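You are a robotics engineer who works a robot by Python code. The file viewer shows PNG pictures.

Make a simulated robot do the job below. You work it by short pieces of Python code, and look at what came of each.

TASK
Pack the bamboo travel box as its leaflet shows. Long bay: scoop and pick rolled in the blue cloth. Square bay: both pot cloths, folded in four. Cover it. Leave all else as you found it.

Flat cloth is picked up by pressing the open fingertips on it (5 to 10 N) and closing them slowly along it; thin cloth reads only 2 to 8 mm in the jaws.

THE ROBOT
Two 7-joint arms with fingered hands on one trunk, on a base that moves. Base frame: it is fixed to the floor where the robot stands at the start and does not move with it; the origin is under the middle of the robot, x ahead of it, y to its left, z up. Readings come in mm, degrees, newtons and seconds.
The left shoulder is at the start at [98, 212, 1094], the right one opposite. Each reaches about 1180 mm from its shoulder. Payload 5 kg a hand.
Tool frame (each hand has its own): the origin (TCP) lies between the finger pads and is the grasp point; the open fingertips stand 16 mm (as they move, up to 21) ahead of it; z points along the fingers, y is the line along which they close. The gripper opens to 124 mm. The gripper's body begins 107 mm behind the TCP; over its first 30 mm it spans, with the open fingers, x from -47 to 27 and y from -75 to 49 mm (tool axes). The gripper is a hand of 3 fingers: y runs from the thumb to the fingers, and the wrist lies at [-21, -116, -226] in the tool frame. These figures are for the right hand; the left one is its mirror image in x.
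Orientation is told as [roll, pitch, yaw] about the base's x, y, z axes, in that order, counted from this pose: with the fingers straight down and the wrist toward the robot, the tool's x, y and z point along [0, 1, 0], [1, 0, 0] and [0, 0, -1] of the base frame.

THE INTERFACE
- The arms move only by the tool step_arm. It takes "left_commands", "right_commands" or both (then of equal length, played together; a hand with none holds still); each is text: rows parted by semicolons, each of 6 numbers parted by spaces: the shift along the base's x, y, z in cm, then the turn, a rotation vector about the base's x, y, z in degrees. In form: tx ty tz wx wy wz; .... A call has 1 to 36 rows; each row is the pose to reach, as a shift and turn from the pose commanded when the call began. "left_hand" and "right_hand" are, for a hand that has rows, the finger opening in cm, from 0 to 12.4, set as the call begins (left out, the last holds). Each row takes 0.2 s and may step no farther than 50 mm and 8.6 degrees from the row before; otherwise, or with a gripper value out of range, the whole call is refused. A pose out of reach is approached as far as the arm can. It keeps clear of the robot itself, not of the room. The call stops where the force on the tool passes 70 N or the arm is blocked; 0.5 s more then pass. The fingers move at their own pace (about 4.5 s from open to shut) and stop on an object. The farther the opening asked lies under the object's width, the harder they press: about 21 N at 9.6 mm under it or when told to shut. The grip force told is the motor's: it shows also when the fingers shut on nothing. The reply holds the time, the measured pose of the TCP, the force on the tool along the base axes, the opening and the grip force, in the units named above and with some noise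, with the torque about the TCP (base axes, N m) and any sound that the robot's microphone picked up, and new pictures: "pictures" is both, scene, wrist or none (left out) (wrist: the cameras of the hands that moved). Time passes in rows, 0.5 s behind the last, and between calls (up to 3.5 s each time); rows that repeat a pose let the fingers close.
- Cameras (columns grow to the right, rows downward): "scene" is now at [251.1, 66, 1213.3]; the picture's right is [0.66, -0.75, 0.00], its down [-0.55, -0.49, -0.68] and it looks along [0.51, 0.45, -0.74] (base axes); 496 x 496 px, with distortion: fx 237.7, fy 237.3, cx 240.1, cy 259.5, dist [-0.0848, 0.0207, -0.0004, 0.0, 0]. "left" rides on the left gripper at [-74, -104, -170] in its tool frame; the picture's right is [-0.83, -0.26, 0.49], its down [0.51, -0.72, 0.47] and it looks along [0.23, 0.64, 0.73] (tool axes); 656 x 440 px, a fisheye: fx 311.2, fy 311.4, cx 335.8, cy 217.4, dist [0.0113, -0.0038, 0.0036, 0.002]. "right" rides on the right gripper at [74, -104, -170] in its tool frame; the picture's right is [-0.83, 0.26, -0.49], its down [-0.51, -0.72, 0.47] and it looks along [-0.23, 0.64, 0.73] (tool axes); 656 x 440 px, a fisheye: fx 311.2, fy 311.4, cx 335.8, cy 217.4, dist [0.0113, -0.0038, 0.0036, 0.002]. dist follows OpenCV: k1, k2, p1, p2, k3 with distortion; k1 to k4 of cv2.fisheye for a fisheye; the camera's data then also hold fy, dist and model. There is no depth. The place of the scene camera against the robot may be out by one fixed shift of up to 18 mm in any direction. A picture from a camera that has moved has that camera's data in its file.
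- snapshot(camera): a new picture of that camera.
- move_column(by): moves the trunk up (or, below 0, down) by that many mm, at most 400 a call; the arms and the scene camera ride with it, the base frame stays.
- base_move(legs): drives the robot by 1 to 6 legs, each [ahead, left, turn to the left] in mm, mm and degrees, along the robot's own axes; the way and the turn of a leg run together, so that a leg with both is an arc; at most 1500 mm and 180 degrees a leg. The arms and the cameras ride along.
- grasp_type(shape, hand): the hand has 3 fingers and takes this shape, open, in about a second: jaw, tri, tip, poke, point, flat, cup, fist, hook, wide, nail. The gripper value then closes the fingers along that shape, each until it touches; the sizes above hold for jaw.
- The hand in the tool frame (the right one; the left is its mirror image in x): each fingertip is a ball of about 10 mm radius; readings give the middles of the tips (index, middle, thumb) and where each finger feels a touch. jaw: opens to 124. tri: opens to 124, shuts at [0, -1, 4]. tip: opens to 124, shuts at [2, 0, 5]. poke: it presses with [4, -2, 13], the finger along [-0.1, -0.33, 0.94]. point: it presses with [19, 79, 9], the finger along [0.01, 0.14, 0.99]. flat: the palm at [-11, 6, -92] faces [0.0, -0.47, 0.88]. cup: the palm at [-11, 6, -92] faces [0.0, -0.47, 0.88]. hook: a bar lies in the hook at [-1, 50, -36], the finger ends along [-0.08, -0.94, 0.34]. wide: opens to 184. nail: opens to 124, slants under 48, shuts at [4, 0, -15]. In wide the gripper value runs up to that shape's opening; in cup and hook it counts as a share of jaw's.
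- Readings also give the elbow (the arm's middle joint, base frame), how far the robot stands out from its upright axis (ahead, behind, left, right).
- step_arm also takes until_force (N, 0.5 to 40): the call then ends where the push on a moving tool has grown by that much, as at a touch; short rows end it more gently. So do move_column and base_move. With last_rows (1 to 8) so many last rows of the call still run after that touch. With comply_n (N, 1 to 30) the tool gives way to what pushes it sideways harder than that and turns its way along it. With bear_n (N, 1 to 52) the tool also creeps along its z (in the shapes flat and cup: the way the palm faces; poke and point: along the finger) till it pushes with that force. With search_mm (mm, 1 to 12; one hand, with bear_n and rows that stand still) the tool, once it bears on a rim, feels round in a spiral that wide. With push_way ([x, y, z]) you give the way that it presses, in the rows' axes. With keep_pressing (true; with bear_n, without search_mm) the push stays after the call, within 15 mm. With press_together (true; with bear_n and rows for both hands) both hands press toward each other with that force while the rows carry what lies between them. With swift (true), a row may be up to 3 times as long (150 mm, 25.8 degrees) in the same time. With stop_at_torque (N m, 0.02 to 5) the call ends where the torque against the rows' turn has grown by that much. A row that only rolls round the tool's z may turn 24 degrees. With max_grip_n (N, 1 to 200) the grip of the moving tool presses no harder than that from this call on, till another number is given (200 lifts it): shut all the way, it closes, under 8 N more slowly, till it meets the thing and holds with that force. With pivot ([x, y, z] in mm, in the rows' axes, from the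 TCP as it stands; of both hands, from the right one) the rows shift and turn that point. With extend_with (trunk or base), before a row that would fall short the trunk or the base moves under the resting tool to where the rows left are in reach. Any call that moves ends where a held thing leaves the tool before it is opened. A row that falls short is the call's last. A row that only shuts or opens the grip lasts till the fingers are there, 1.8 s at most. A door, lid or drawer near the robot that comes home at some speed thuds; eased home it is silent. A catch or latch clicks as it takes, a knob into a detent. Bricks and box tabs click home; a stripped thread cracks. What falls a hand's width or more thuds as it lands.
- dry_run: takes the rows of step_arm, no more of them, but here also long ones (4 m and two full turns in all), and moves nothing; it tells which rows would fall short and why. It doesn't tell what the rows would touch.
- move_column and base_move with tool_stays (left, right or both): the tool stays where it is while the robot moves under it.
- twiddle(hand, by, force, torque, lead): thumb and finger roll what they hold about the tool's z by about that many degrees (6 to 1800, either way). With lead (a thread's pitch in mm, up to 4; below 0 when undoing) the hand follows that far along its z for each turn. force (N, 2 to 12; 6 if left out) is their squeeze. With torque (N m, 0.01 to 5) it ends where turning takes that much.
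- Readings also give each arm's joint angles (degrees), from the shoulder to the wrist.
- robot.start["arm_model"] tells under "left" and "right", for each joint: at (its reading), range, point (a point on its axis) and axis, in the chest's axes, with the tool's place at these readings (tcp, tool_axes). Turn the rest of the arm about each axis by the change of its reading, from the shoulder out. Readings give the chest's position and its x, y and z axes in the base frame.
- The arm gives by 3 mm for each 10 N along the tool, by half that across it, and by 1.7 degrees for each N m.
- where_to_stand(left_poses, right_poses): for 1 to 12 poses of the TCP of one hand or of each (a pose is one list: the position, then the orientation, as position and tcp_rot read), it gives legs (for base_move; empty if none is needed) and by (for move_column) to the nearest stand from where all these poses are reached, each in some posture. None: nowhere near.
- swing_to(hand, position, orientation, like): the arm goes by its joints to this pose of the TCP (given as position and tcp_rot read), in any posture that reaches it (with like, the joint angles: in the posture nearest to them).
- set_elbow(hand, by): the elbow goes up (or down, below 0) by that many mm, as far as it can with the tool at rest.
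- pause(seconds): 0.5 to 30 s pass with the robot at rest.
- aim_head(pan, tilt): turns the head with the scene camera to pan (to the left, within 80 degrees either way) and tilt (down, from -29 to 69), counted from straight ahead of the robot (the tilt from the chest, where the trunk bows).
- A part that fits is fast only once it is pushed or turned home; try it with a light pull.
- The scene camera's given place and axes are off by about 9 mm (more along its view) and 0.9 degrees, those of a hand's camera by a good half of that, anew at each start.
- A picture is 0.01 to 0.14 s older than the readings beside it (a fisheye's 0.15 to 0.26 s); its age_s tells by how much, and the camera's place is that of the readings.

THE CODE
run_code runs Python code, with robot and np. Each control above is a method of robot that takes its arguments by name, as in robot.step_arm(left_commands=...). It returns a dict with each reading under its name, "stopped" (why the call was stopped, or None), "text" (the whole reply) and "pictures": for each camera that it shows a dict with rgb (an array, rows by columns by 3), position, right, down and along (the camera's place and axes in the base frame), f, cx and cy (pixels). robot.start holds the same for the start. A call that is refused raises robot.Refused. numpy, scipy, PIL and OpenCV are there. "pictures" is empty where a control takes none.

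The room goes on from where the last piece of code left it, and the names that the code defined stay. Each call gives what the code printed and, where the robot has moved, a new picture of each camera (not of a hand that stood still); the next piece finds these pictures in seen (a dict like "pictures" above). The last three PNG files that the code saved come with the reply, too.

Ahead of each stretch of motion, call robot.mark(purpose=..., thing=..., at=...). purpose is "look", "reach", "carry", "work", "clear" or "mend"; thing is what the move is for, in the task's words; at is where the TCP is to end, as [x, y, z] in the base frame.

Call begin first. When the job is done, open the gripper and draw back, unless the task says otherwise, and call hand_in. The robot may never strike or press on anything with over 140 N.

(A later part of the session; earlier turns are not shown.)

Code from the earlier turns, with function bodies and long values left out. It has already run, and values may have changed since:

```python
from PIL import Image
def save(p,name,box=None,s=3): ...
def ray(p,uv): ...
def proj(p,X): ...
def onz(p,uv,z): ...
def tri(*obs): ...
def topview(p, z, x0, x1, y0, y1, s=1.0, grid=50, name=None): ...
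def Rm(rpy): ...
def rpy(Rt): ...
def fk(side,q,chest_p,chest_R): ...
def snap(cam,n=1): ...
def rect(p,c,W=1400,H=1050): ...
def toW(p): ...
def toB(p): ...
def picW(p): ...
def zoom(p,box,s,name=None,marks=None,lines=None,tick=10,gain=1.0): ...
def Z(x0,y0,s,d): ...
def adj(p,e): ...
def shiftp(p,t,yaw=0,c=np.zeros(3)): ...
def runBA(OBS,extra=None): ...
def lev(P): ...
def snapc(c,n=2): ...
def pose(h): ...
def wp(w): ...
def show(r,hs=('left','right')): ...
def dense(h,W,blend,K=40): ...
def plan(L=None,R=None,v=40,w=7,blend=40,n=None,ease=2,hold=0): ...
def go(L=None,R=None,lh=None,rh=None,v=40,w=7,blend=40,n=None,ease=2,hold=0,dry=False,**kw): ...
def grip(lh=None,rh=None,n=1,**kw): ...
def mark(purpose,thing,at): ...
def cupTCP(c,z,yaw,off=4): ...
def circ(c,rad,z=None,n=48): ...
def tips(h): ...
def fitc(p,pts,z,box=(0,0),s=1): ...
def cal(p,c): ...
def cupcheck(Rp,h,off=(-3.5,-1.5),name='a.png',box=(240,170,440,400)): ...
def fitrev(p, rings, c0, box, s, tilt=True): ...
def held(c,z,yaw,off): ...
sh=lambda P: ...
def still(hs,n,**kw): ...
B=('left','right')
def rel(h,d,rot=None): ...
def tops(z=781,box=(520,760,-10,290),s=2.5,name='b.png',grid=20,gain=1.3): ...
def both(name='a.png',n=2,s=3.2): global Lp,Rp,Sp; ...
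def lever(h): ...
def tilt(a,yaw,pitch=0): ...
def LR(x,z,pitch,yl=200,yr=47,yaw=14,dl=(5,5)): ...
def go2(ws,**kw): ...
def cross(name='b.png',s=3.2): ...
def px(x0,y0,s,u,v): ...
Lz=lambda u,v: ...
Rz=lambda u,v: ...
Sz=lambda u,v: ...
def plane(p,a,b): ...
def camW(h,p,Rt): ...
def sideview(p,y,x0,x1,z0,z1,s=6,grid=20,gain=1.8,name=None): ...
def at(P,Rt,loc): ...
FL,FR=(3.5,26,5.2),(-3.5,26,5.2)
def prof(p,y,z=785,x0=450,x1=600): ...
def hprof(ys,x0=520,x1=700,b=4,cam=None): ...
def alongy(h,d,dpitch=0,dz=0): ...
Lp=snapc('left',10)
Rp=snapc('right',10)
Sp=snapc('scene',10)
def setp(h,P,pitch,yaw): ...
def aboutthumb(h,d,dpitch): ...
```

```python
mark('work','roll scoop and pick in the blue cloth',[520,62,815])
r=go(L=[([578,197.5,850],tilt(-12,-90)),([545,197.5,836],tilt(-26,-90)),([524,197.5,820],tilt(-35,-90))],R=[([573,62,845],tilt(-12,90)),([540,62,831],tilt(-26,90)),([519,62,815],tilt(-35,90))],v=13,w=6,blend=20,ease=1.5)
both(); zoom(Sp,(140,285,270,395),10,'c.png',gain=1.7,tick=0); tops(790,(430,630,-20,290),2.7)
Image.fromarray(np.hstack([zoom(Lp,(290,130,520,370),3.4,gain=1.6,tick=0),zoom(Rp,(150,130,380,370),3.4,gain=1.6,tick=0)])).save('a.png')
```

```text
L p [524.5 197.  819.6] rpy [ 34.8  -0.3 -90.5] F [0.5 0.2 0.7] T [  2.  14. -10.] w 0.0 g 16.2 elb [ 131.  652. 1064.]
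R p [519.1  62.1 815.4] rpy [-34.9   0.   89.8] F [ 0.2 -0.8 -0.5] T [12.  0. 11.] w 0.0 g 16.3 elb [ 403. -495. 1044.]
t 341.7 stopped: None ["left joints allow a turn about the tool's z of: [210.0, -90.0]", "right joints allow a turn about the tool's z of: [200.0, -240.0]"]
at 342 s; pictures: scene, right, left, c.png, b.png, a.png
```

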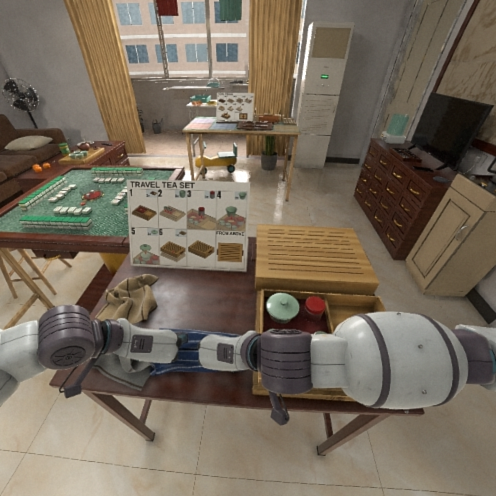

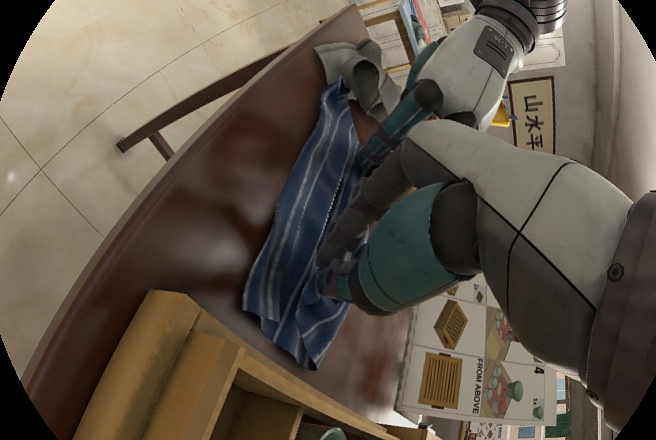

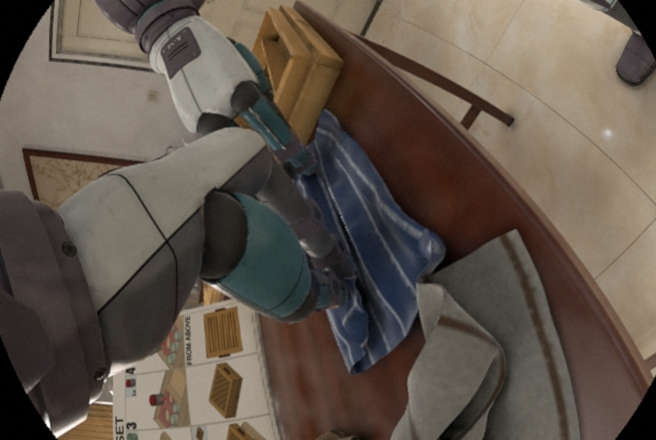

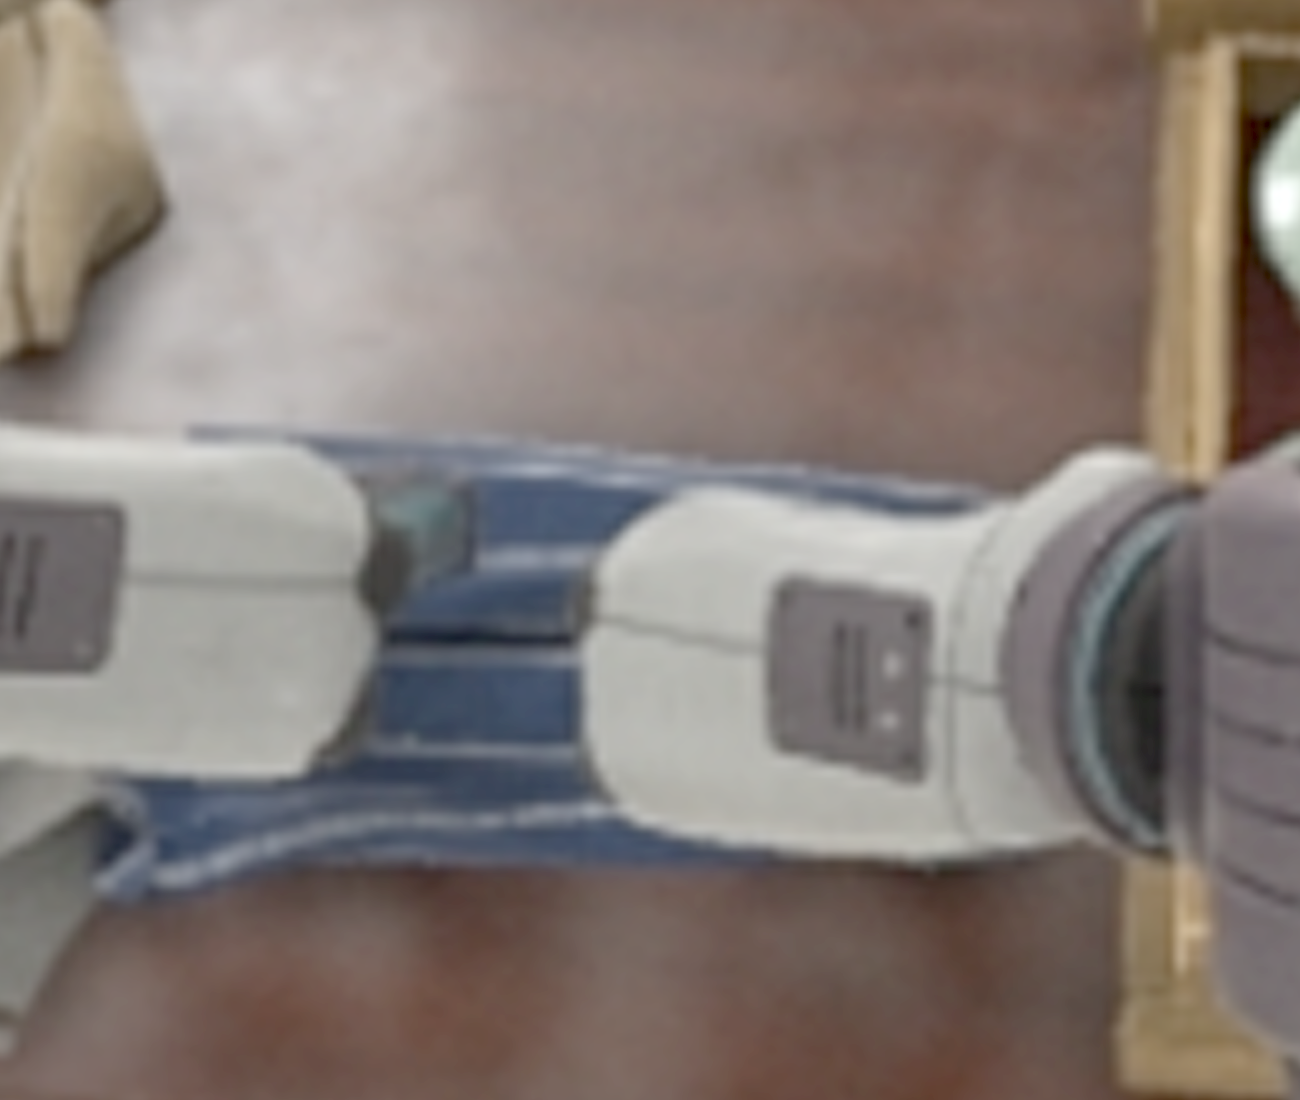

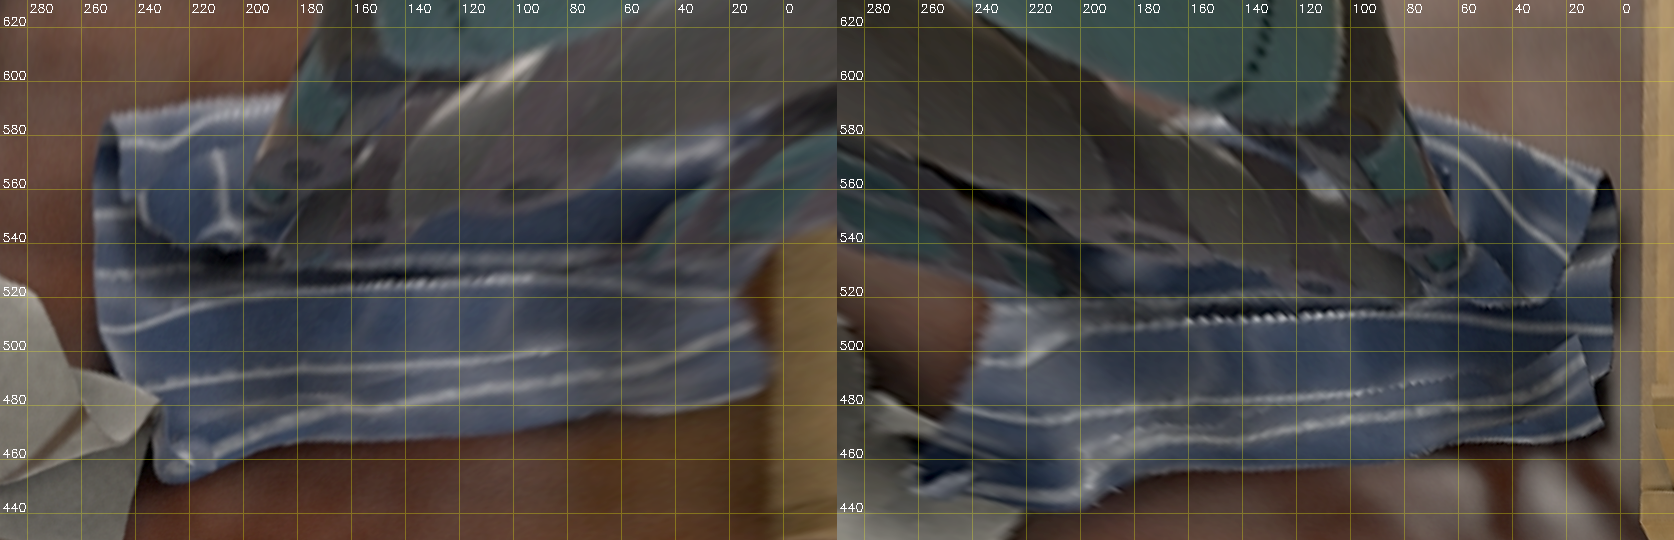

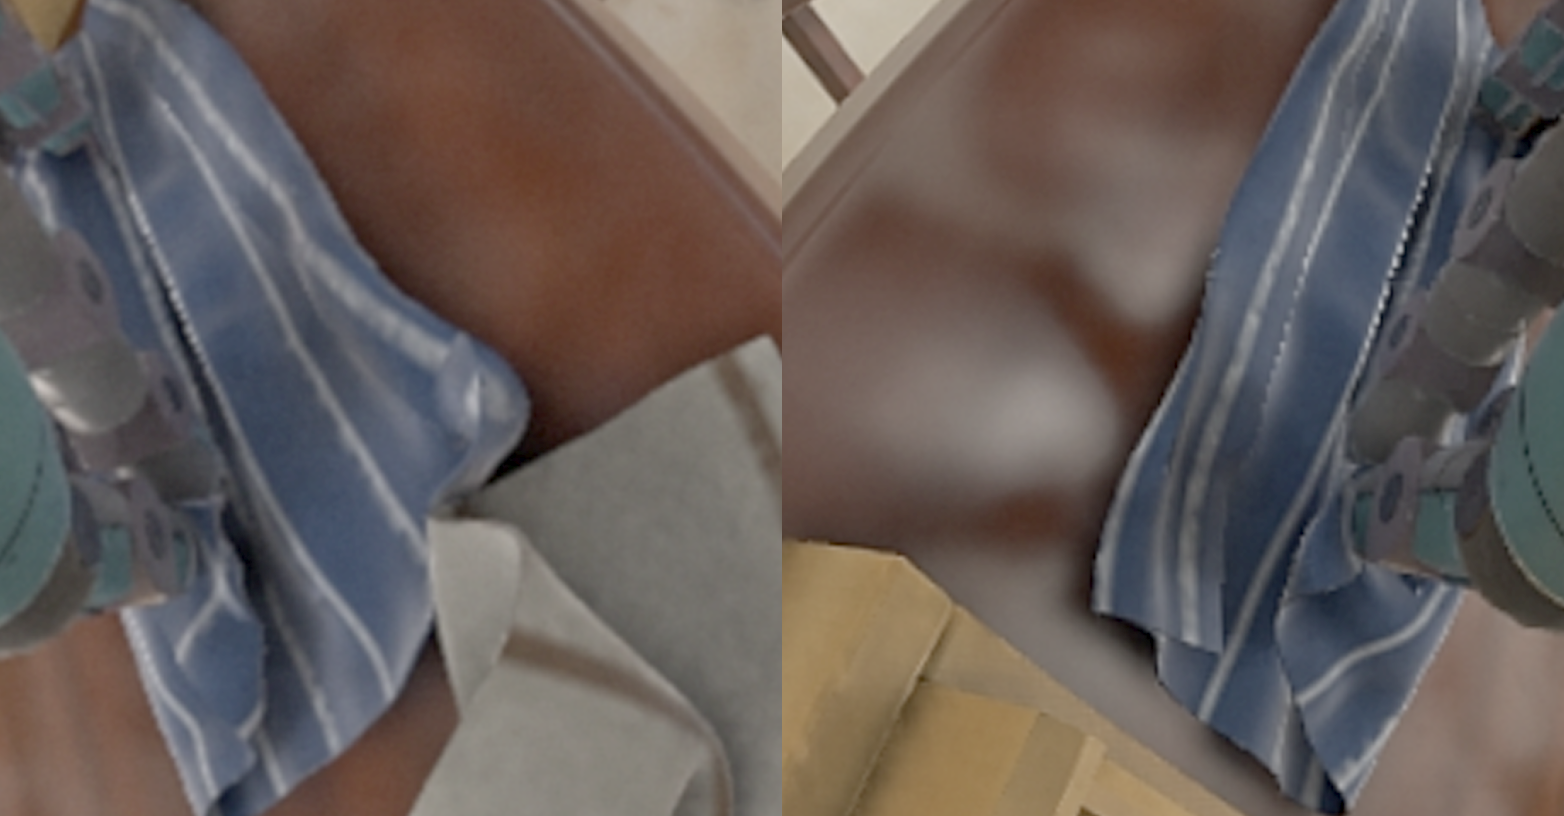

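```python
r=go(L=[rel('left',[-3,13,-1])],R=[rel('right',[-3,-11,-1])],n=6,ease=0.5,lh=44,rh=44)
r=go(L=[([512,214,848],tilt(-25,-90)),([505,218,868],tilt(0,-50))],R=[([507,52,846],tilt(-25,90)),([500,50,866],tilt(0,50))],v=14,w=8,blend=15,ease=1.5)
both(); zoom(Sp,(140,295,270,395),10,'c.png',gain=1.7,tick=0); tops(790,(430,630,-20,290),2.7)
Image.fromarray(np.hstack([zoom(Lp,(290,130,520,370),3.4,gain=1.6,tick=0),zoom(Rp,(150,130,380,370),3.4,gain=1.6,tick=0)])).save('a.png')
```

```text
L p [521.  210.3 818.9] rpy [ 34.8  -0.2 -90.5] F [0.2 0.1 0.7] T [ 5.  8. -8.] w 44.1 g 0.0 elb [ 125.  659. 1082.]
R p [516.   50.5 814.2] rpy [-34.9   0.1  89.9] F [ 0.6 -0.7 -0.6] T [14.  5. 15.] w 43.6 g 0.1 elb [ 394. -506. 1046.]
t 343.3 stopped: None ["left joints allow a turn about the tool's z of: [210.0, -100.0]", "right joints allow a turn about the tool's z of: [200.0, -240.0]"]
L p [505.3 217.9 868. ] rpy [ -0.2   0.  -49.8] F [ 0.5  0.2 -0.1] T [-4.  7. -4.] w 44.1 g 0.1 elb [ 153.  652. 1072.]
R p [500.3  50.1 866.2] rpy [ 0.2  0.1 50.2] F [-0.2  0.2 -0.1] T [-3. -4.  0.] w 43.6 g 0.0 elb [ 408. -492. 1048.]
t 345.8 stopped: None ["left joints allow a turn about the tool's z of: [200.0, -50.0]", "right joints allow a turn about the tool's z of: [60.0, -230.0]"]
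at 346 s; pictures: scene, right, left, c.png, b.png, a.png
```

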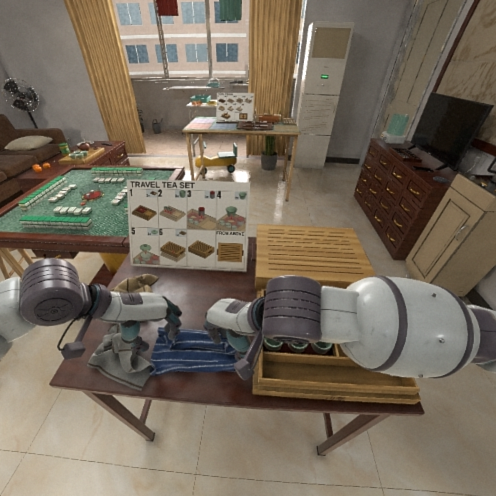

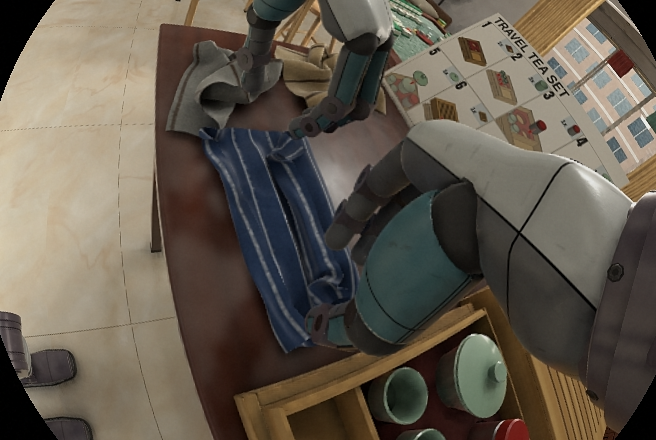

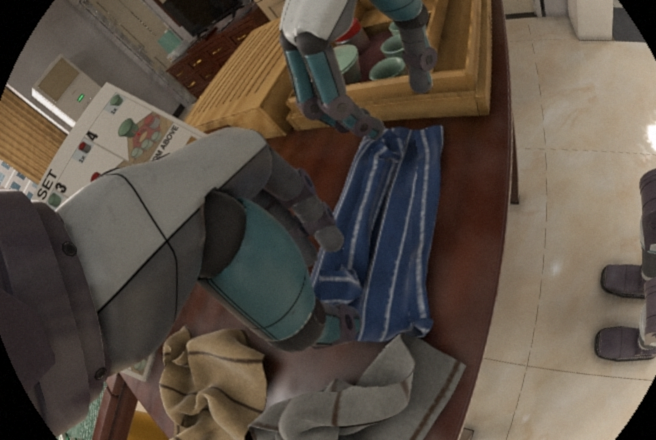

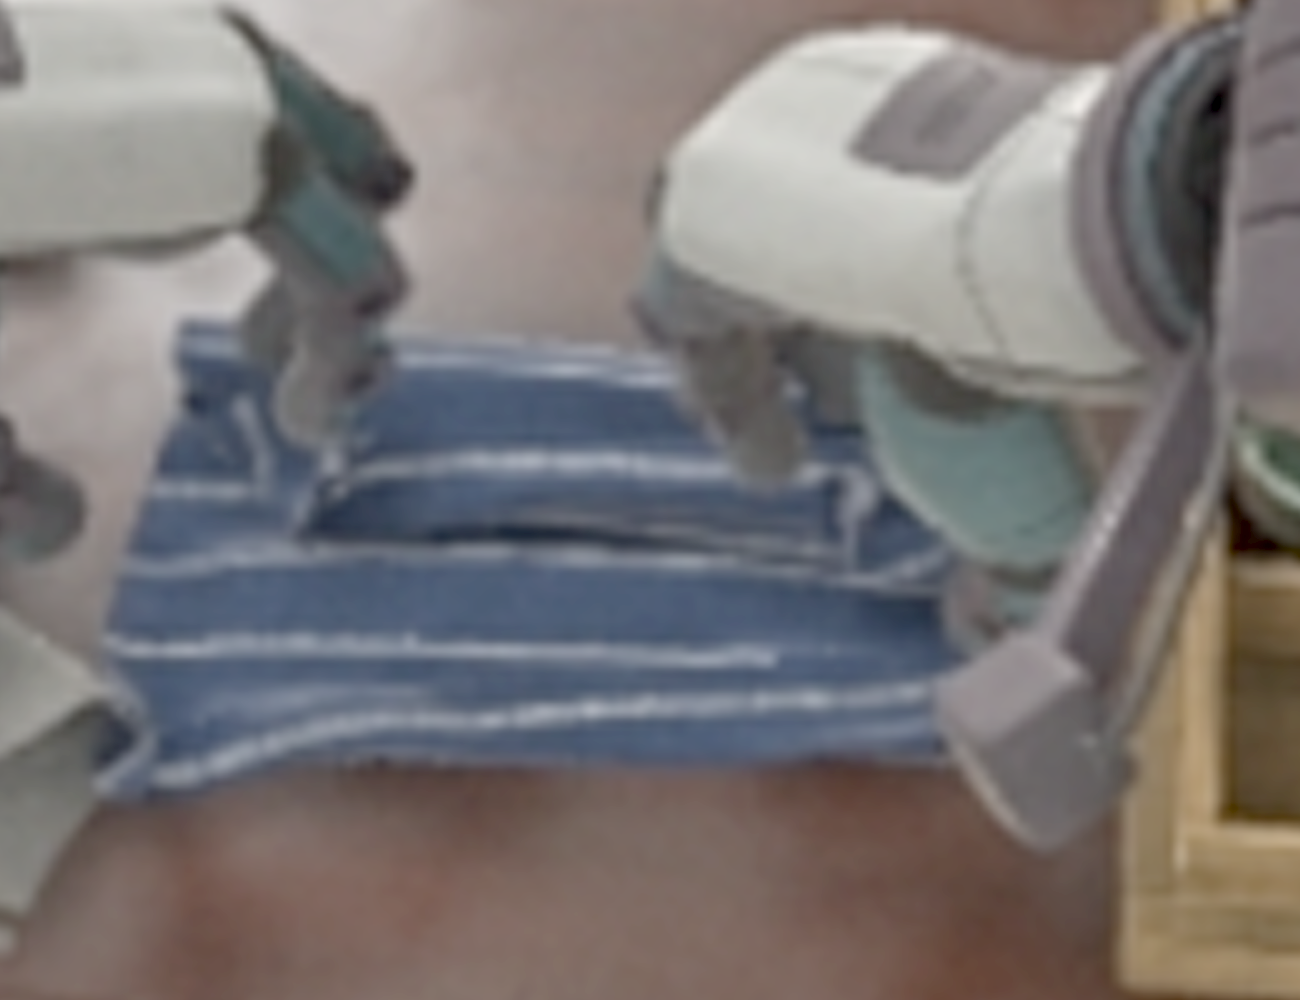

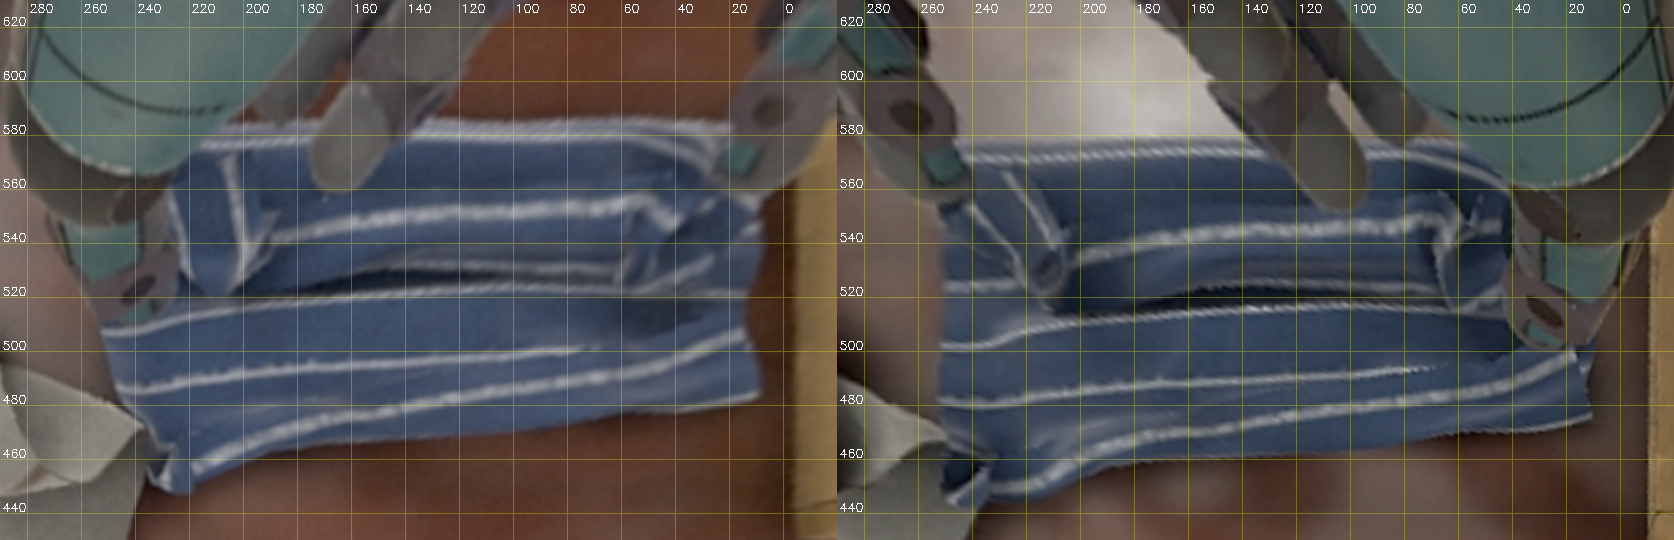

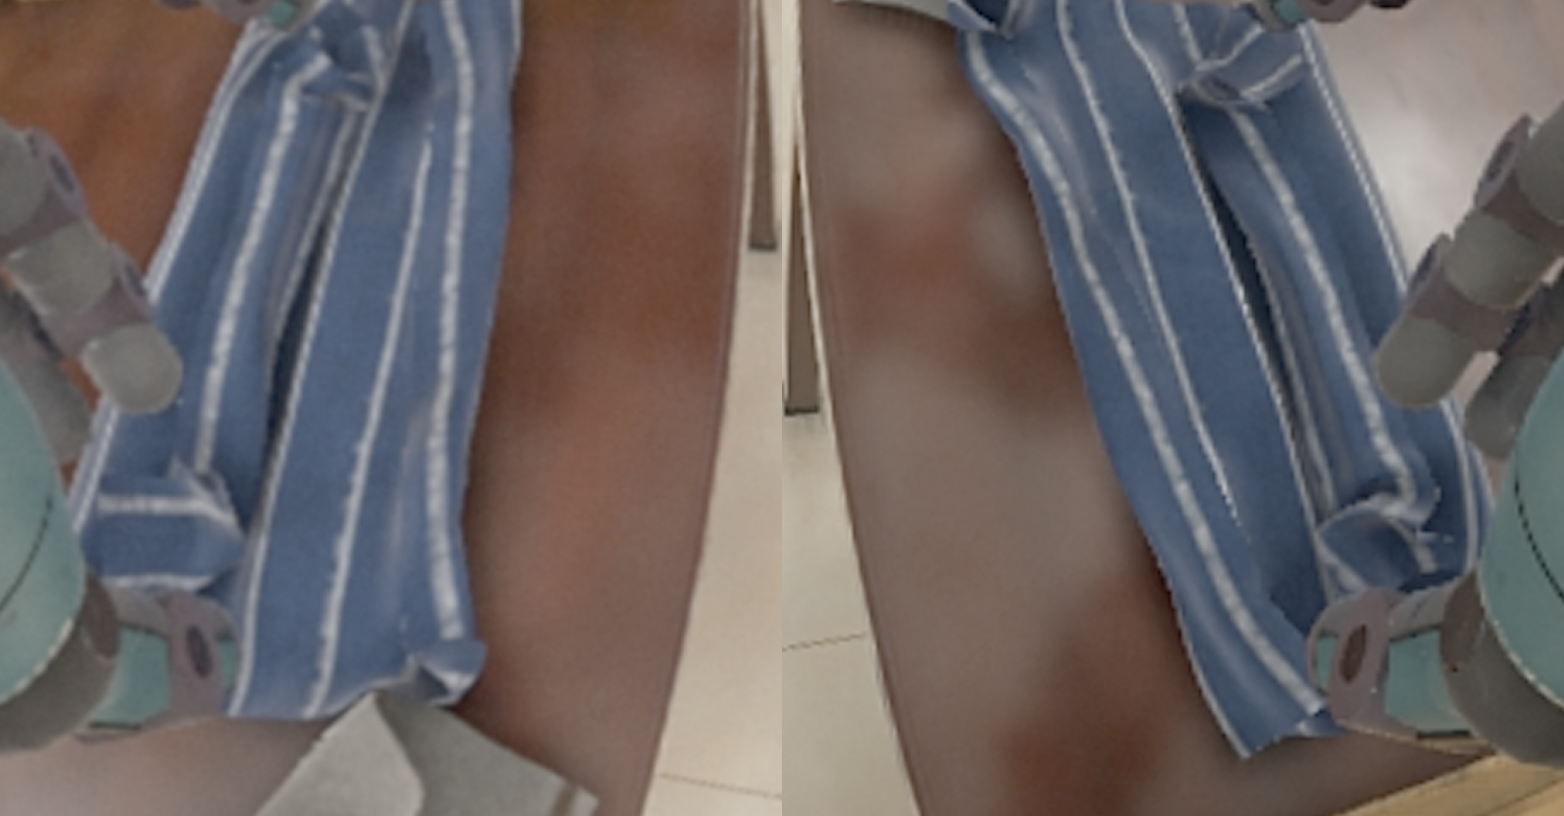

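```python
RL,RR=Rm([0,20,-17]),Rm([0,20,17])
mark('work','roll scoop and pick in the blue cloth',at([497,70,794],RR,FR)[0])
r=go(L=[at([556,207,835],RL,FL),at([552,207,811],RL,FL)],R=[at([554,70,831],RR,FR),at([550,70,806],RR,FR)],v=[20,9],w=8,blend=12,ease=1,lh=30,rh=30)
r=go(L=[at([526,207,810],RL,FL),at([512,207,800],RL,FL),at([498,207,799],RL,FL)],R=[at([526,70,805],RR,FR),at([512,70,795],RR,FR),at([498,70,794],RR,FR)],v=9,blend=6,ease=1)
both(); zoom(Sp,(140,295,270,395),10,'c.png',gain=1.7,tick=0); tops(790,(430,630,-20,290),2.7)
```

```text
L p [529.3 210.9 824.1] rpy [  0.3  20.2 -16.9] F [ 0.4  0.3 -0.8] T [-8.  5.  2.] w 31.6 g 0.1 elb [236. 577. 980.]
R p [527.7  67.1 818.8] rpy [-0.3 19.9 16.9] F [-0.1  0.8  0.4] T [-15.  -4.   1.] w 29.5 g 0.0 elb [ 449. -398. 1014.]
t 348.0 stopped: None ["left joints allow a turn about the tool's z of: [220.0, -30.0]", "right joints allow a turn about the tool's z of: [30.0, -230.0]"]
L p [475.8 209.7 813.5] rpy [ -0.1  19.8 -17.1] F [ 0.7  0.2 -0.9] T [-6. 11.  1.] w 31.6 g 0.0 elb [199. 597. 989.]
R p [474.9  66.2 808.1] rpy [-0.2 19.9 16.9] F [0.2 0.6 0.5] T [-10.   2.   1.] w 29.7 g 0.1 elb [ 437. -402.  998.]
t 350.1 stopped: None ["left joints allow a turn about the tool's z of: [230.0, -30.0]", "right joints allow a turn about the tool's z of: [30.0, -240.0]"]
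at 350 s; pictures: scene, right, left, a.png, c.png, b.png
```

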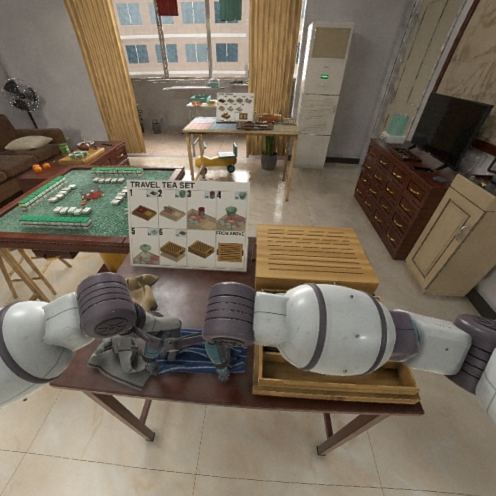

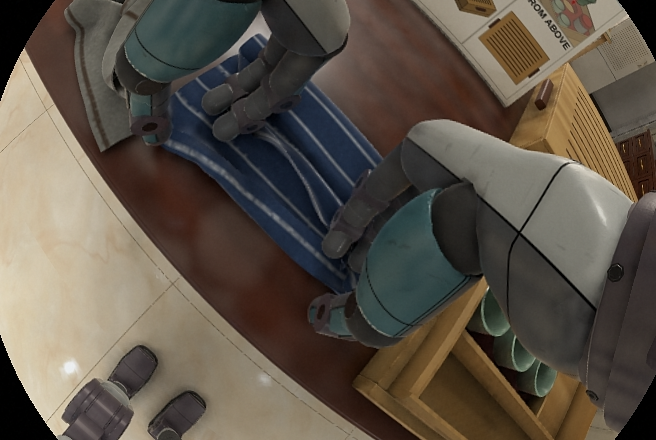

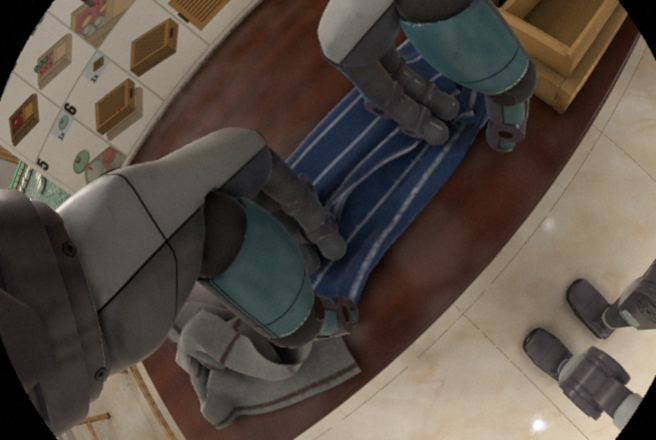

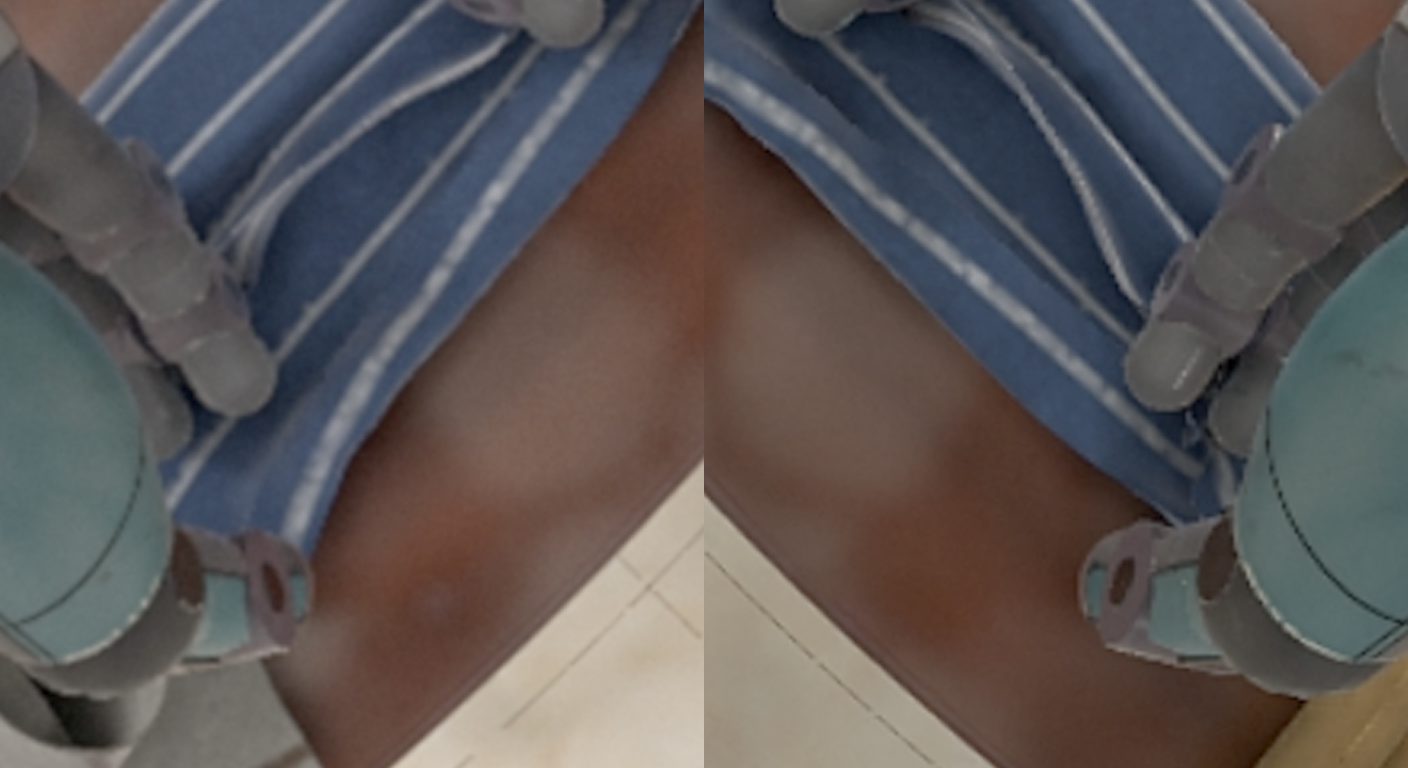

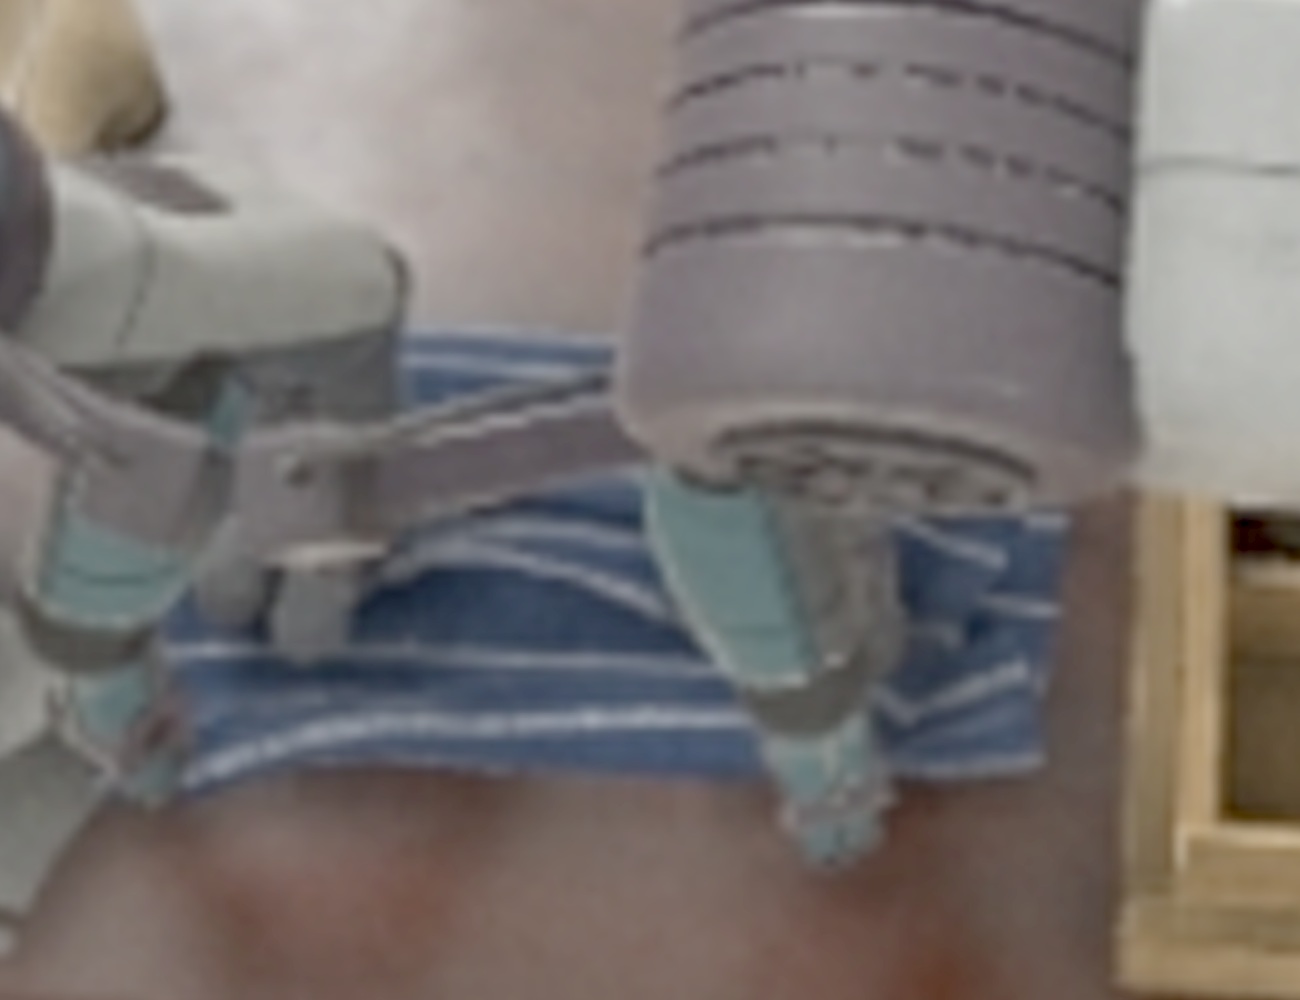

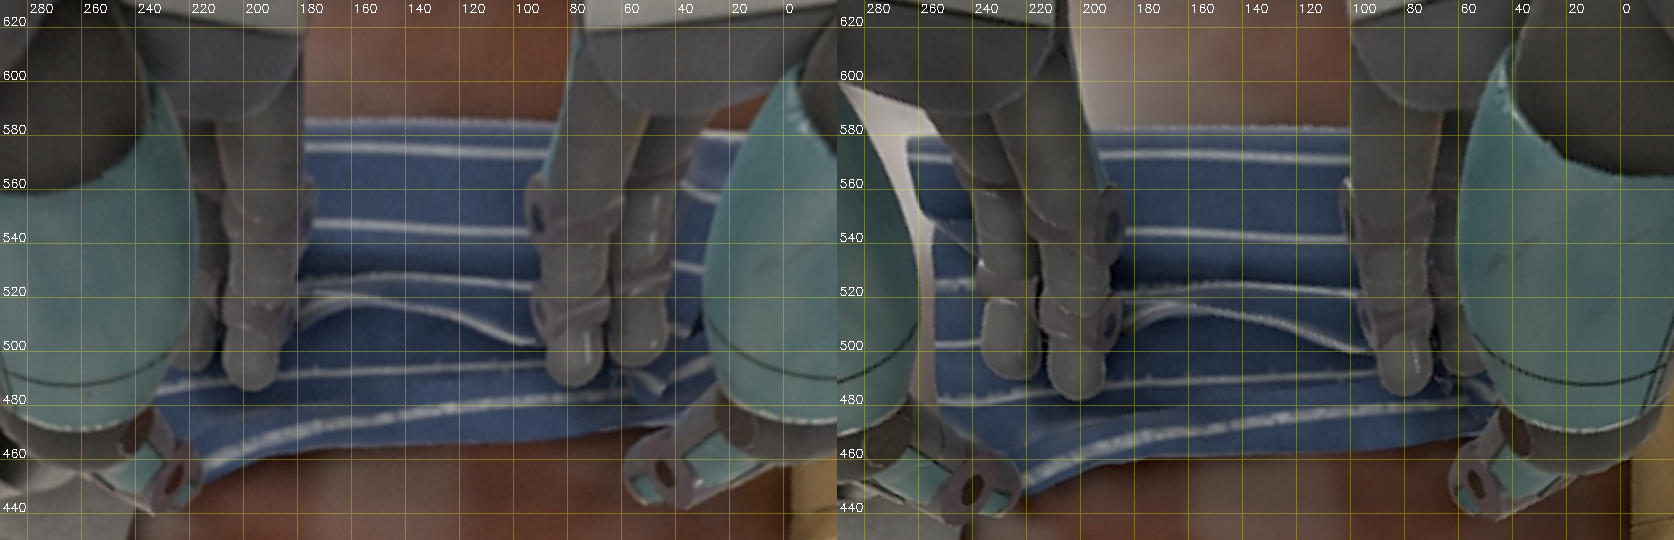

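```python
mark('work','roll scoop and pick in the blue cloth',[488,62,797])
r=go(L=[[480,207,822,0,9,-14],[479,205,802,0,0.4,-13]],R=[[484,63,817,0,9,14],[487,60,797,0,0.4,13]],v=9,w=5,blend=10,ease=1)
r=still(B,4,bear_n=9)
eL,eR=lever('left'),lever('right'); print(tips('left'),tips('right'))
both(); tops(785,(430,630,-20,290),2.7)
```

```text
L p [478.2 205.2 802.2] rpy [ -0.1   0.5 -13.2] F [ 0.3  0.4 -0.1] T [-8.  6. -4.] w 31.6 g 0.0 elb [ 132.  623. 1007.]
R p [486.1  60.7 798.1] rpy [ 0.5  0.5 12.9] F [-0.1  0.4  0.2] T [-6. -1.  0.] w 29.7 g 0.0 elb [ 411. -428.  983.]
t 351.8 stopped: None ["left joints allow a turn about the tool's z of: [250.0, -50.0]", "right joints allow a turn about the tool's z of: [30.0, -270.0]"]
L p [478.8 204.4 799.5] rpy [ -0.2   0.  -13.1] F [ 0.6 -0.8  9.6] T [-18. -20.  -4.] w 31.2 g 0.1 elb [ 129.  623. 1005.]
R p [486.5  61.  796.1] rpy [ 0.6  0.2 12.8] F [0.3 0.3 9.2] T [ -4. -15.  -5.] w 29.7 g 0.1 elb [ 410. -428.  982.]
t 353.1 stopped: None ['left_touch: [[-13.4, 24.6, 16.1], -, -]', 'right_touch: [-, -, [4.9, -29.8, 17.3]]', "left joints allow a turn about the tool's z of: [250.0, -50.0]", "right joints allow a turn about the tool's z of: [30.0, -270.0]"]
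left Ftool [-0.7  0.8 -9.6] load centre y_t 23.0
right Ftool [ 0.3  0.3 -9.2] load centre y_t 15.0
[[500.1 191.5 794.9]
 [506.4 213.4 794.8]
 [453.7 210.  796.6]] [[508.4  74.2 791.1]
 [513.7  50.1 790.9]
 [461.   55.3 792.5]]
at 353 s; pictures: scene, right, left, a.png, b.png
```

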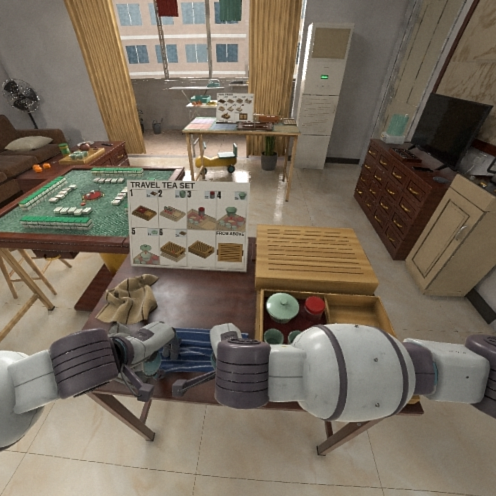

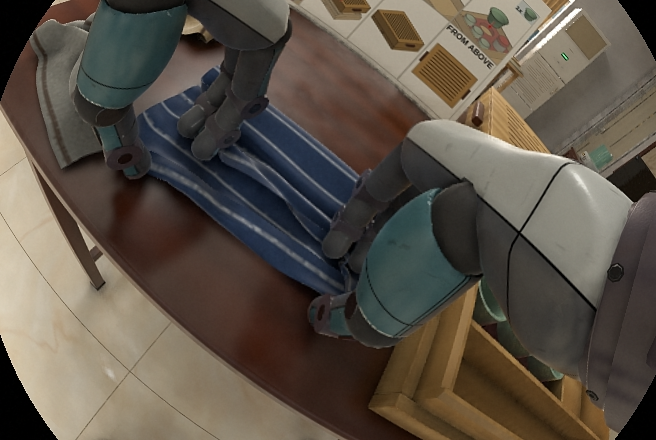

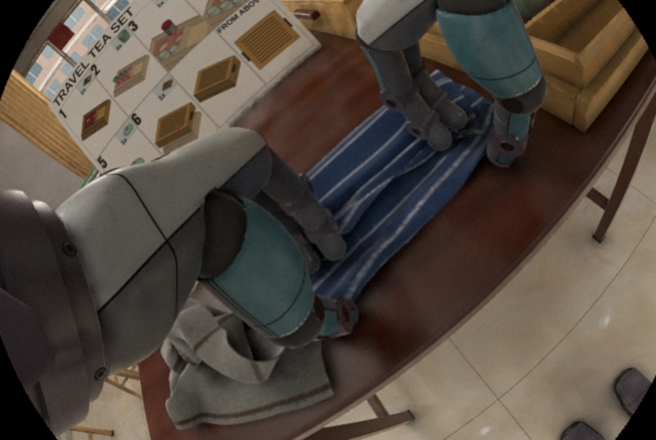

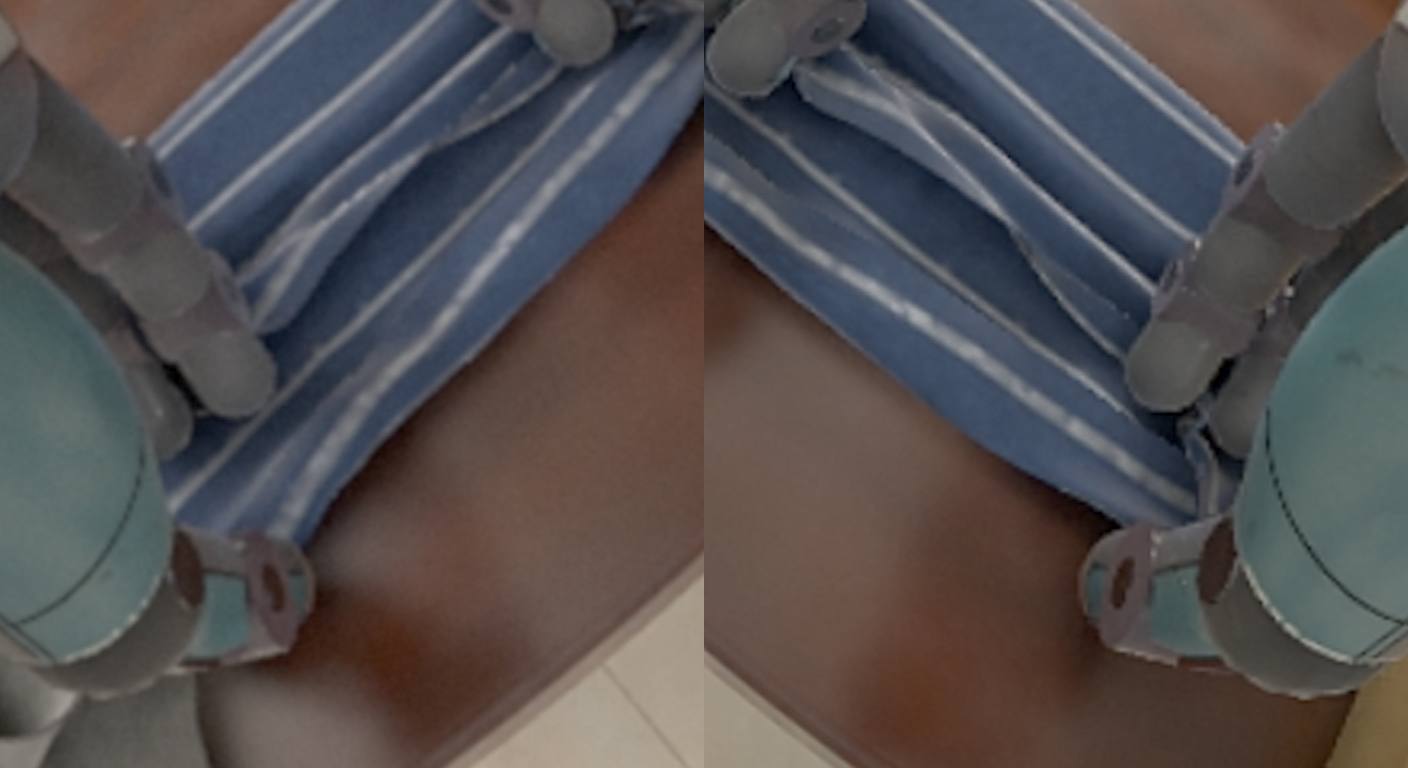

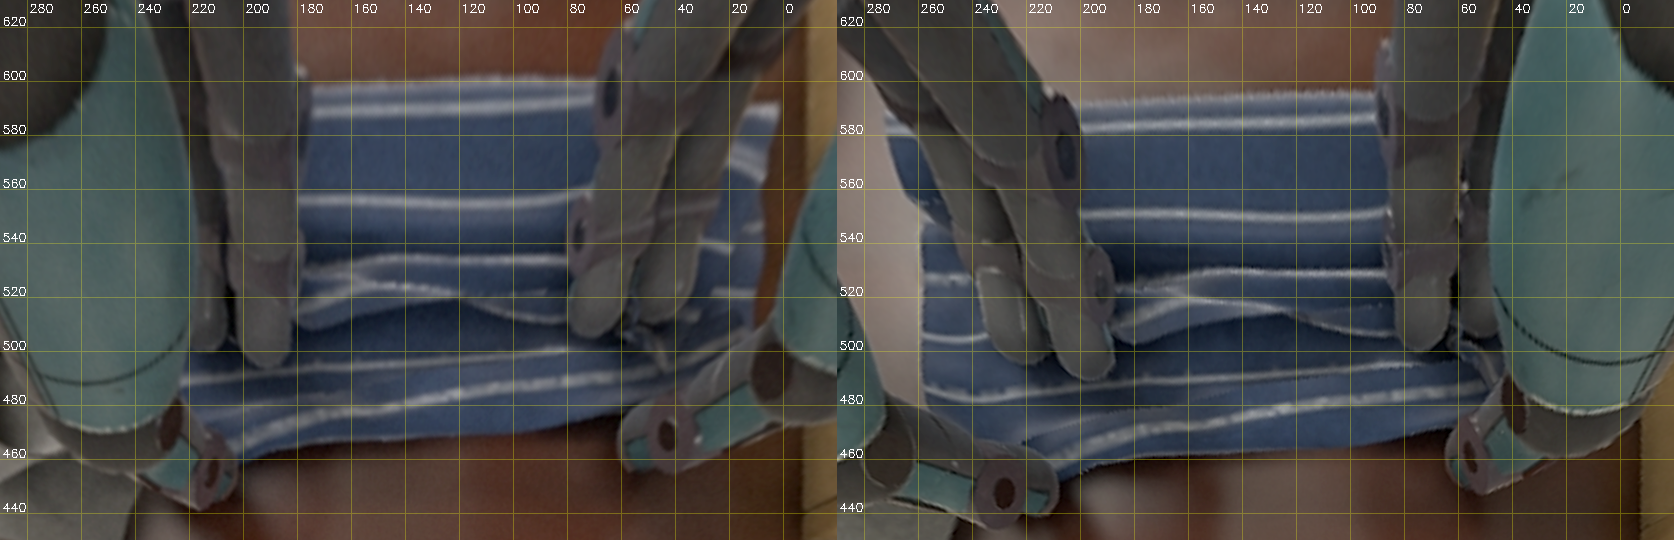

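```python
r=go(L=[alongy('left',2,-1.0),alongy('left',13,-1.0)],R=[alongy('right',2,-0.7),alongy('right',13,-0.7)],n=6,blend=1,ease=0.5,hold=3,bear_n=9,lh=0,rh=0,max_grip_n=16)
r=go(L=[rel('left',[14,0,32])],R=[rel('right',[10,0,32])],n=5,ease=2)
both(); cross(); tops(790,(430,630,-20,290),2.7,name='c.png')
```

```text
L p [489.5 201.4 800. ] rpy [ -0.2  -0.2 -13.1] F [-1.  -0.4  8.3] T [-5. 13. -1.] w 0.0 g 16.3 elb [137. 617. 997.]
R p [497.7  63.4 796.7] rpy [ 0.6 -0.1 12.8] F [-2.3  1.1  7.9] T [-1.  8. -1.] w 0.0 g 16.2 elb [ 411. -426.  983.]
t 355.5 stopped: None ['left_touch: [-, -, [-0.9, -12.6, 14.4]]', "left joints allow a turn about the tool's z of: [250.0, -50.0]", "right joints allow a turn about the tool's z of: [30.0, -260.0]"]
L p [505.  202.6 828.4] rpy [ -0.1  -0.3 -13.1] F [ 0.2  0.2 -0.4] T [-5.  1. -2.] w 0.0 g 3.1 elb [ 152.  616. 1000.]
R p [509.3  63.  825. ] rpy [ 0.5 -0.1 12.8] F [-0.   0.4 -0.3] T [-5. -3.  0.] w 0.0 g 15.6 elb [ 421. -424.  994.]
t 357.0 stopped: None ["left joints allow a turn about the tool's z of: [250.0, -50.0]", "right joints allow a turn about the tool's z of: [30.0, -260.0]"]
at 358 s; pictures: scene, right, left, a.png, b.png, c.png
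```

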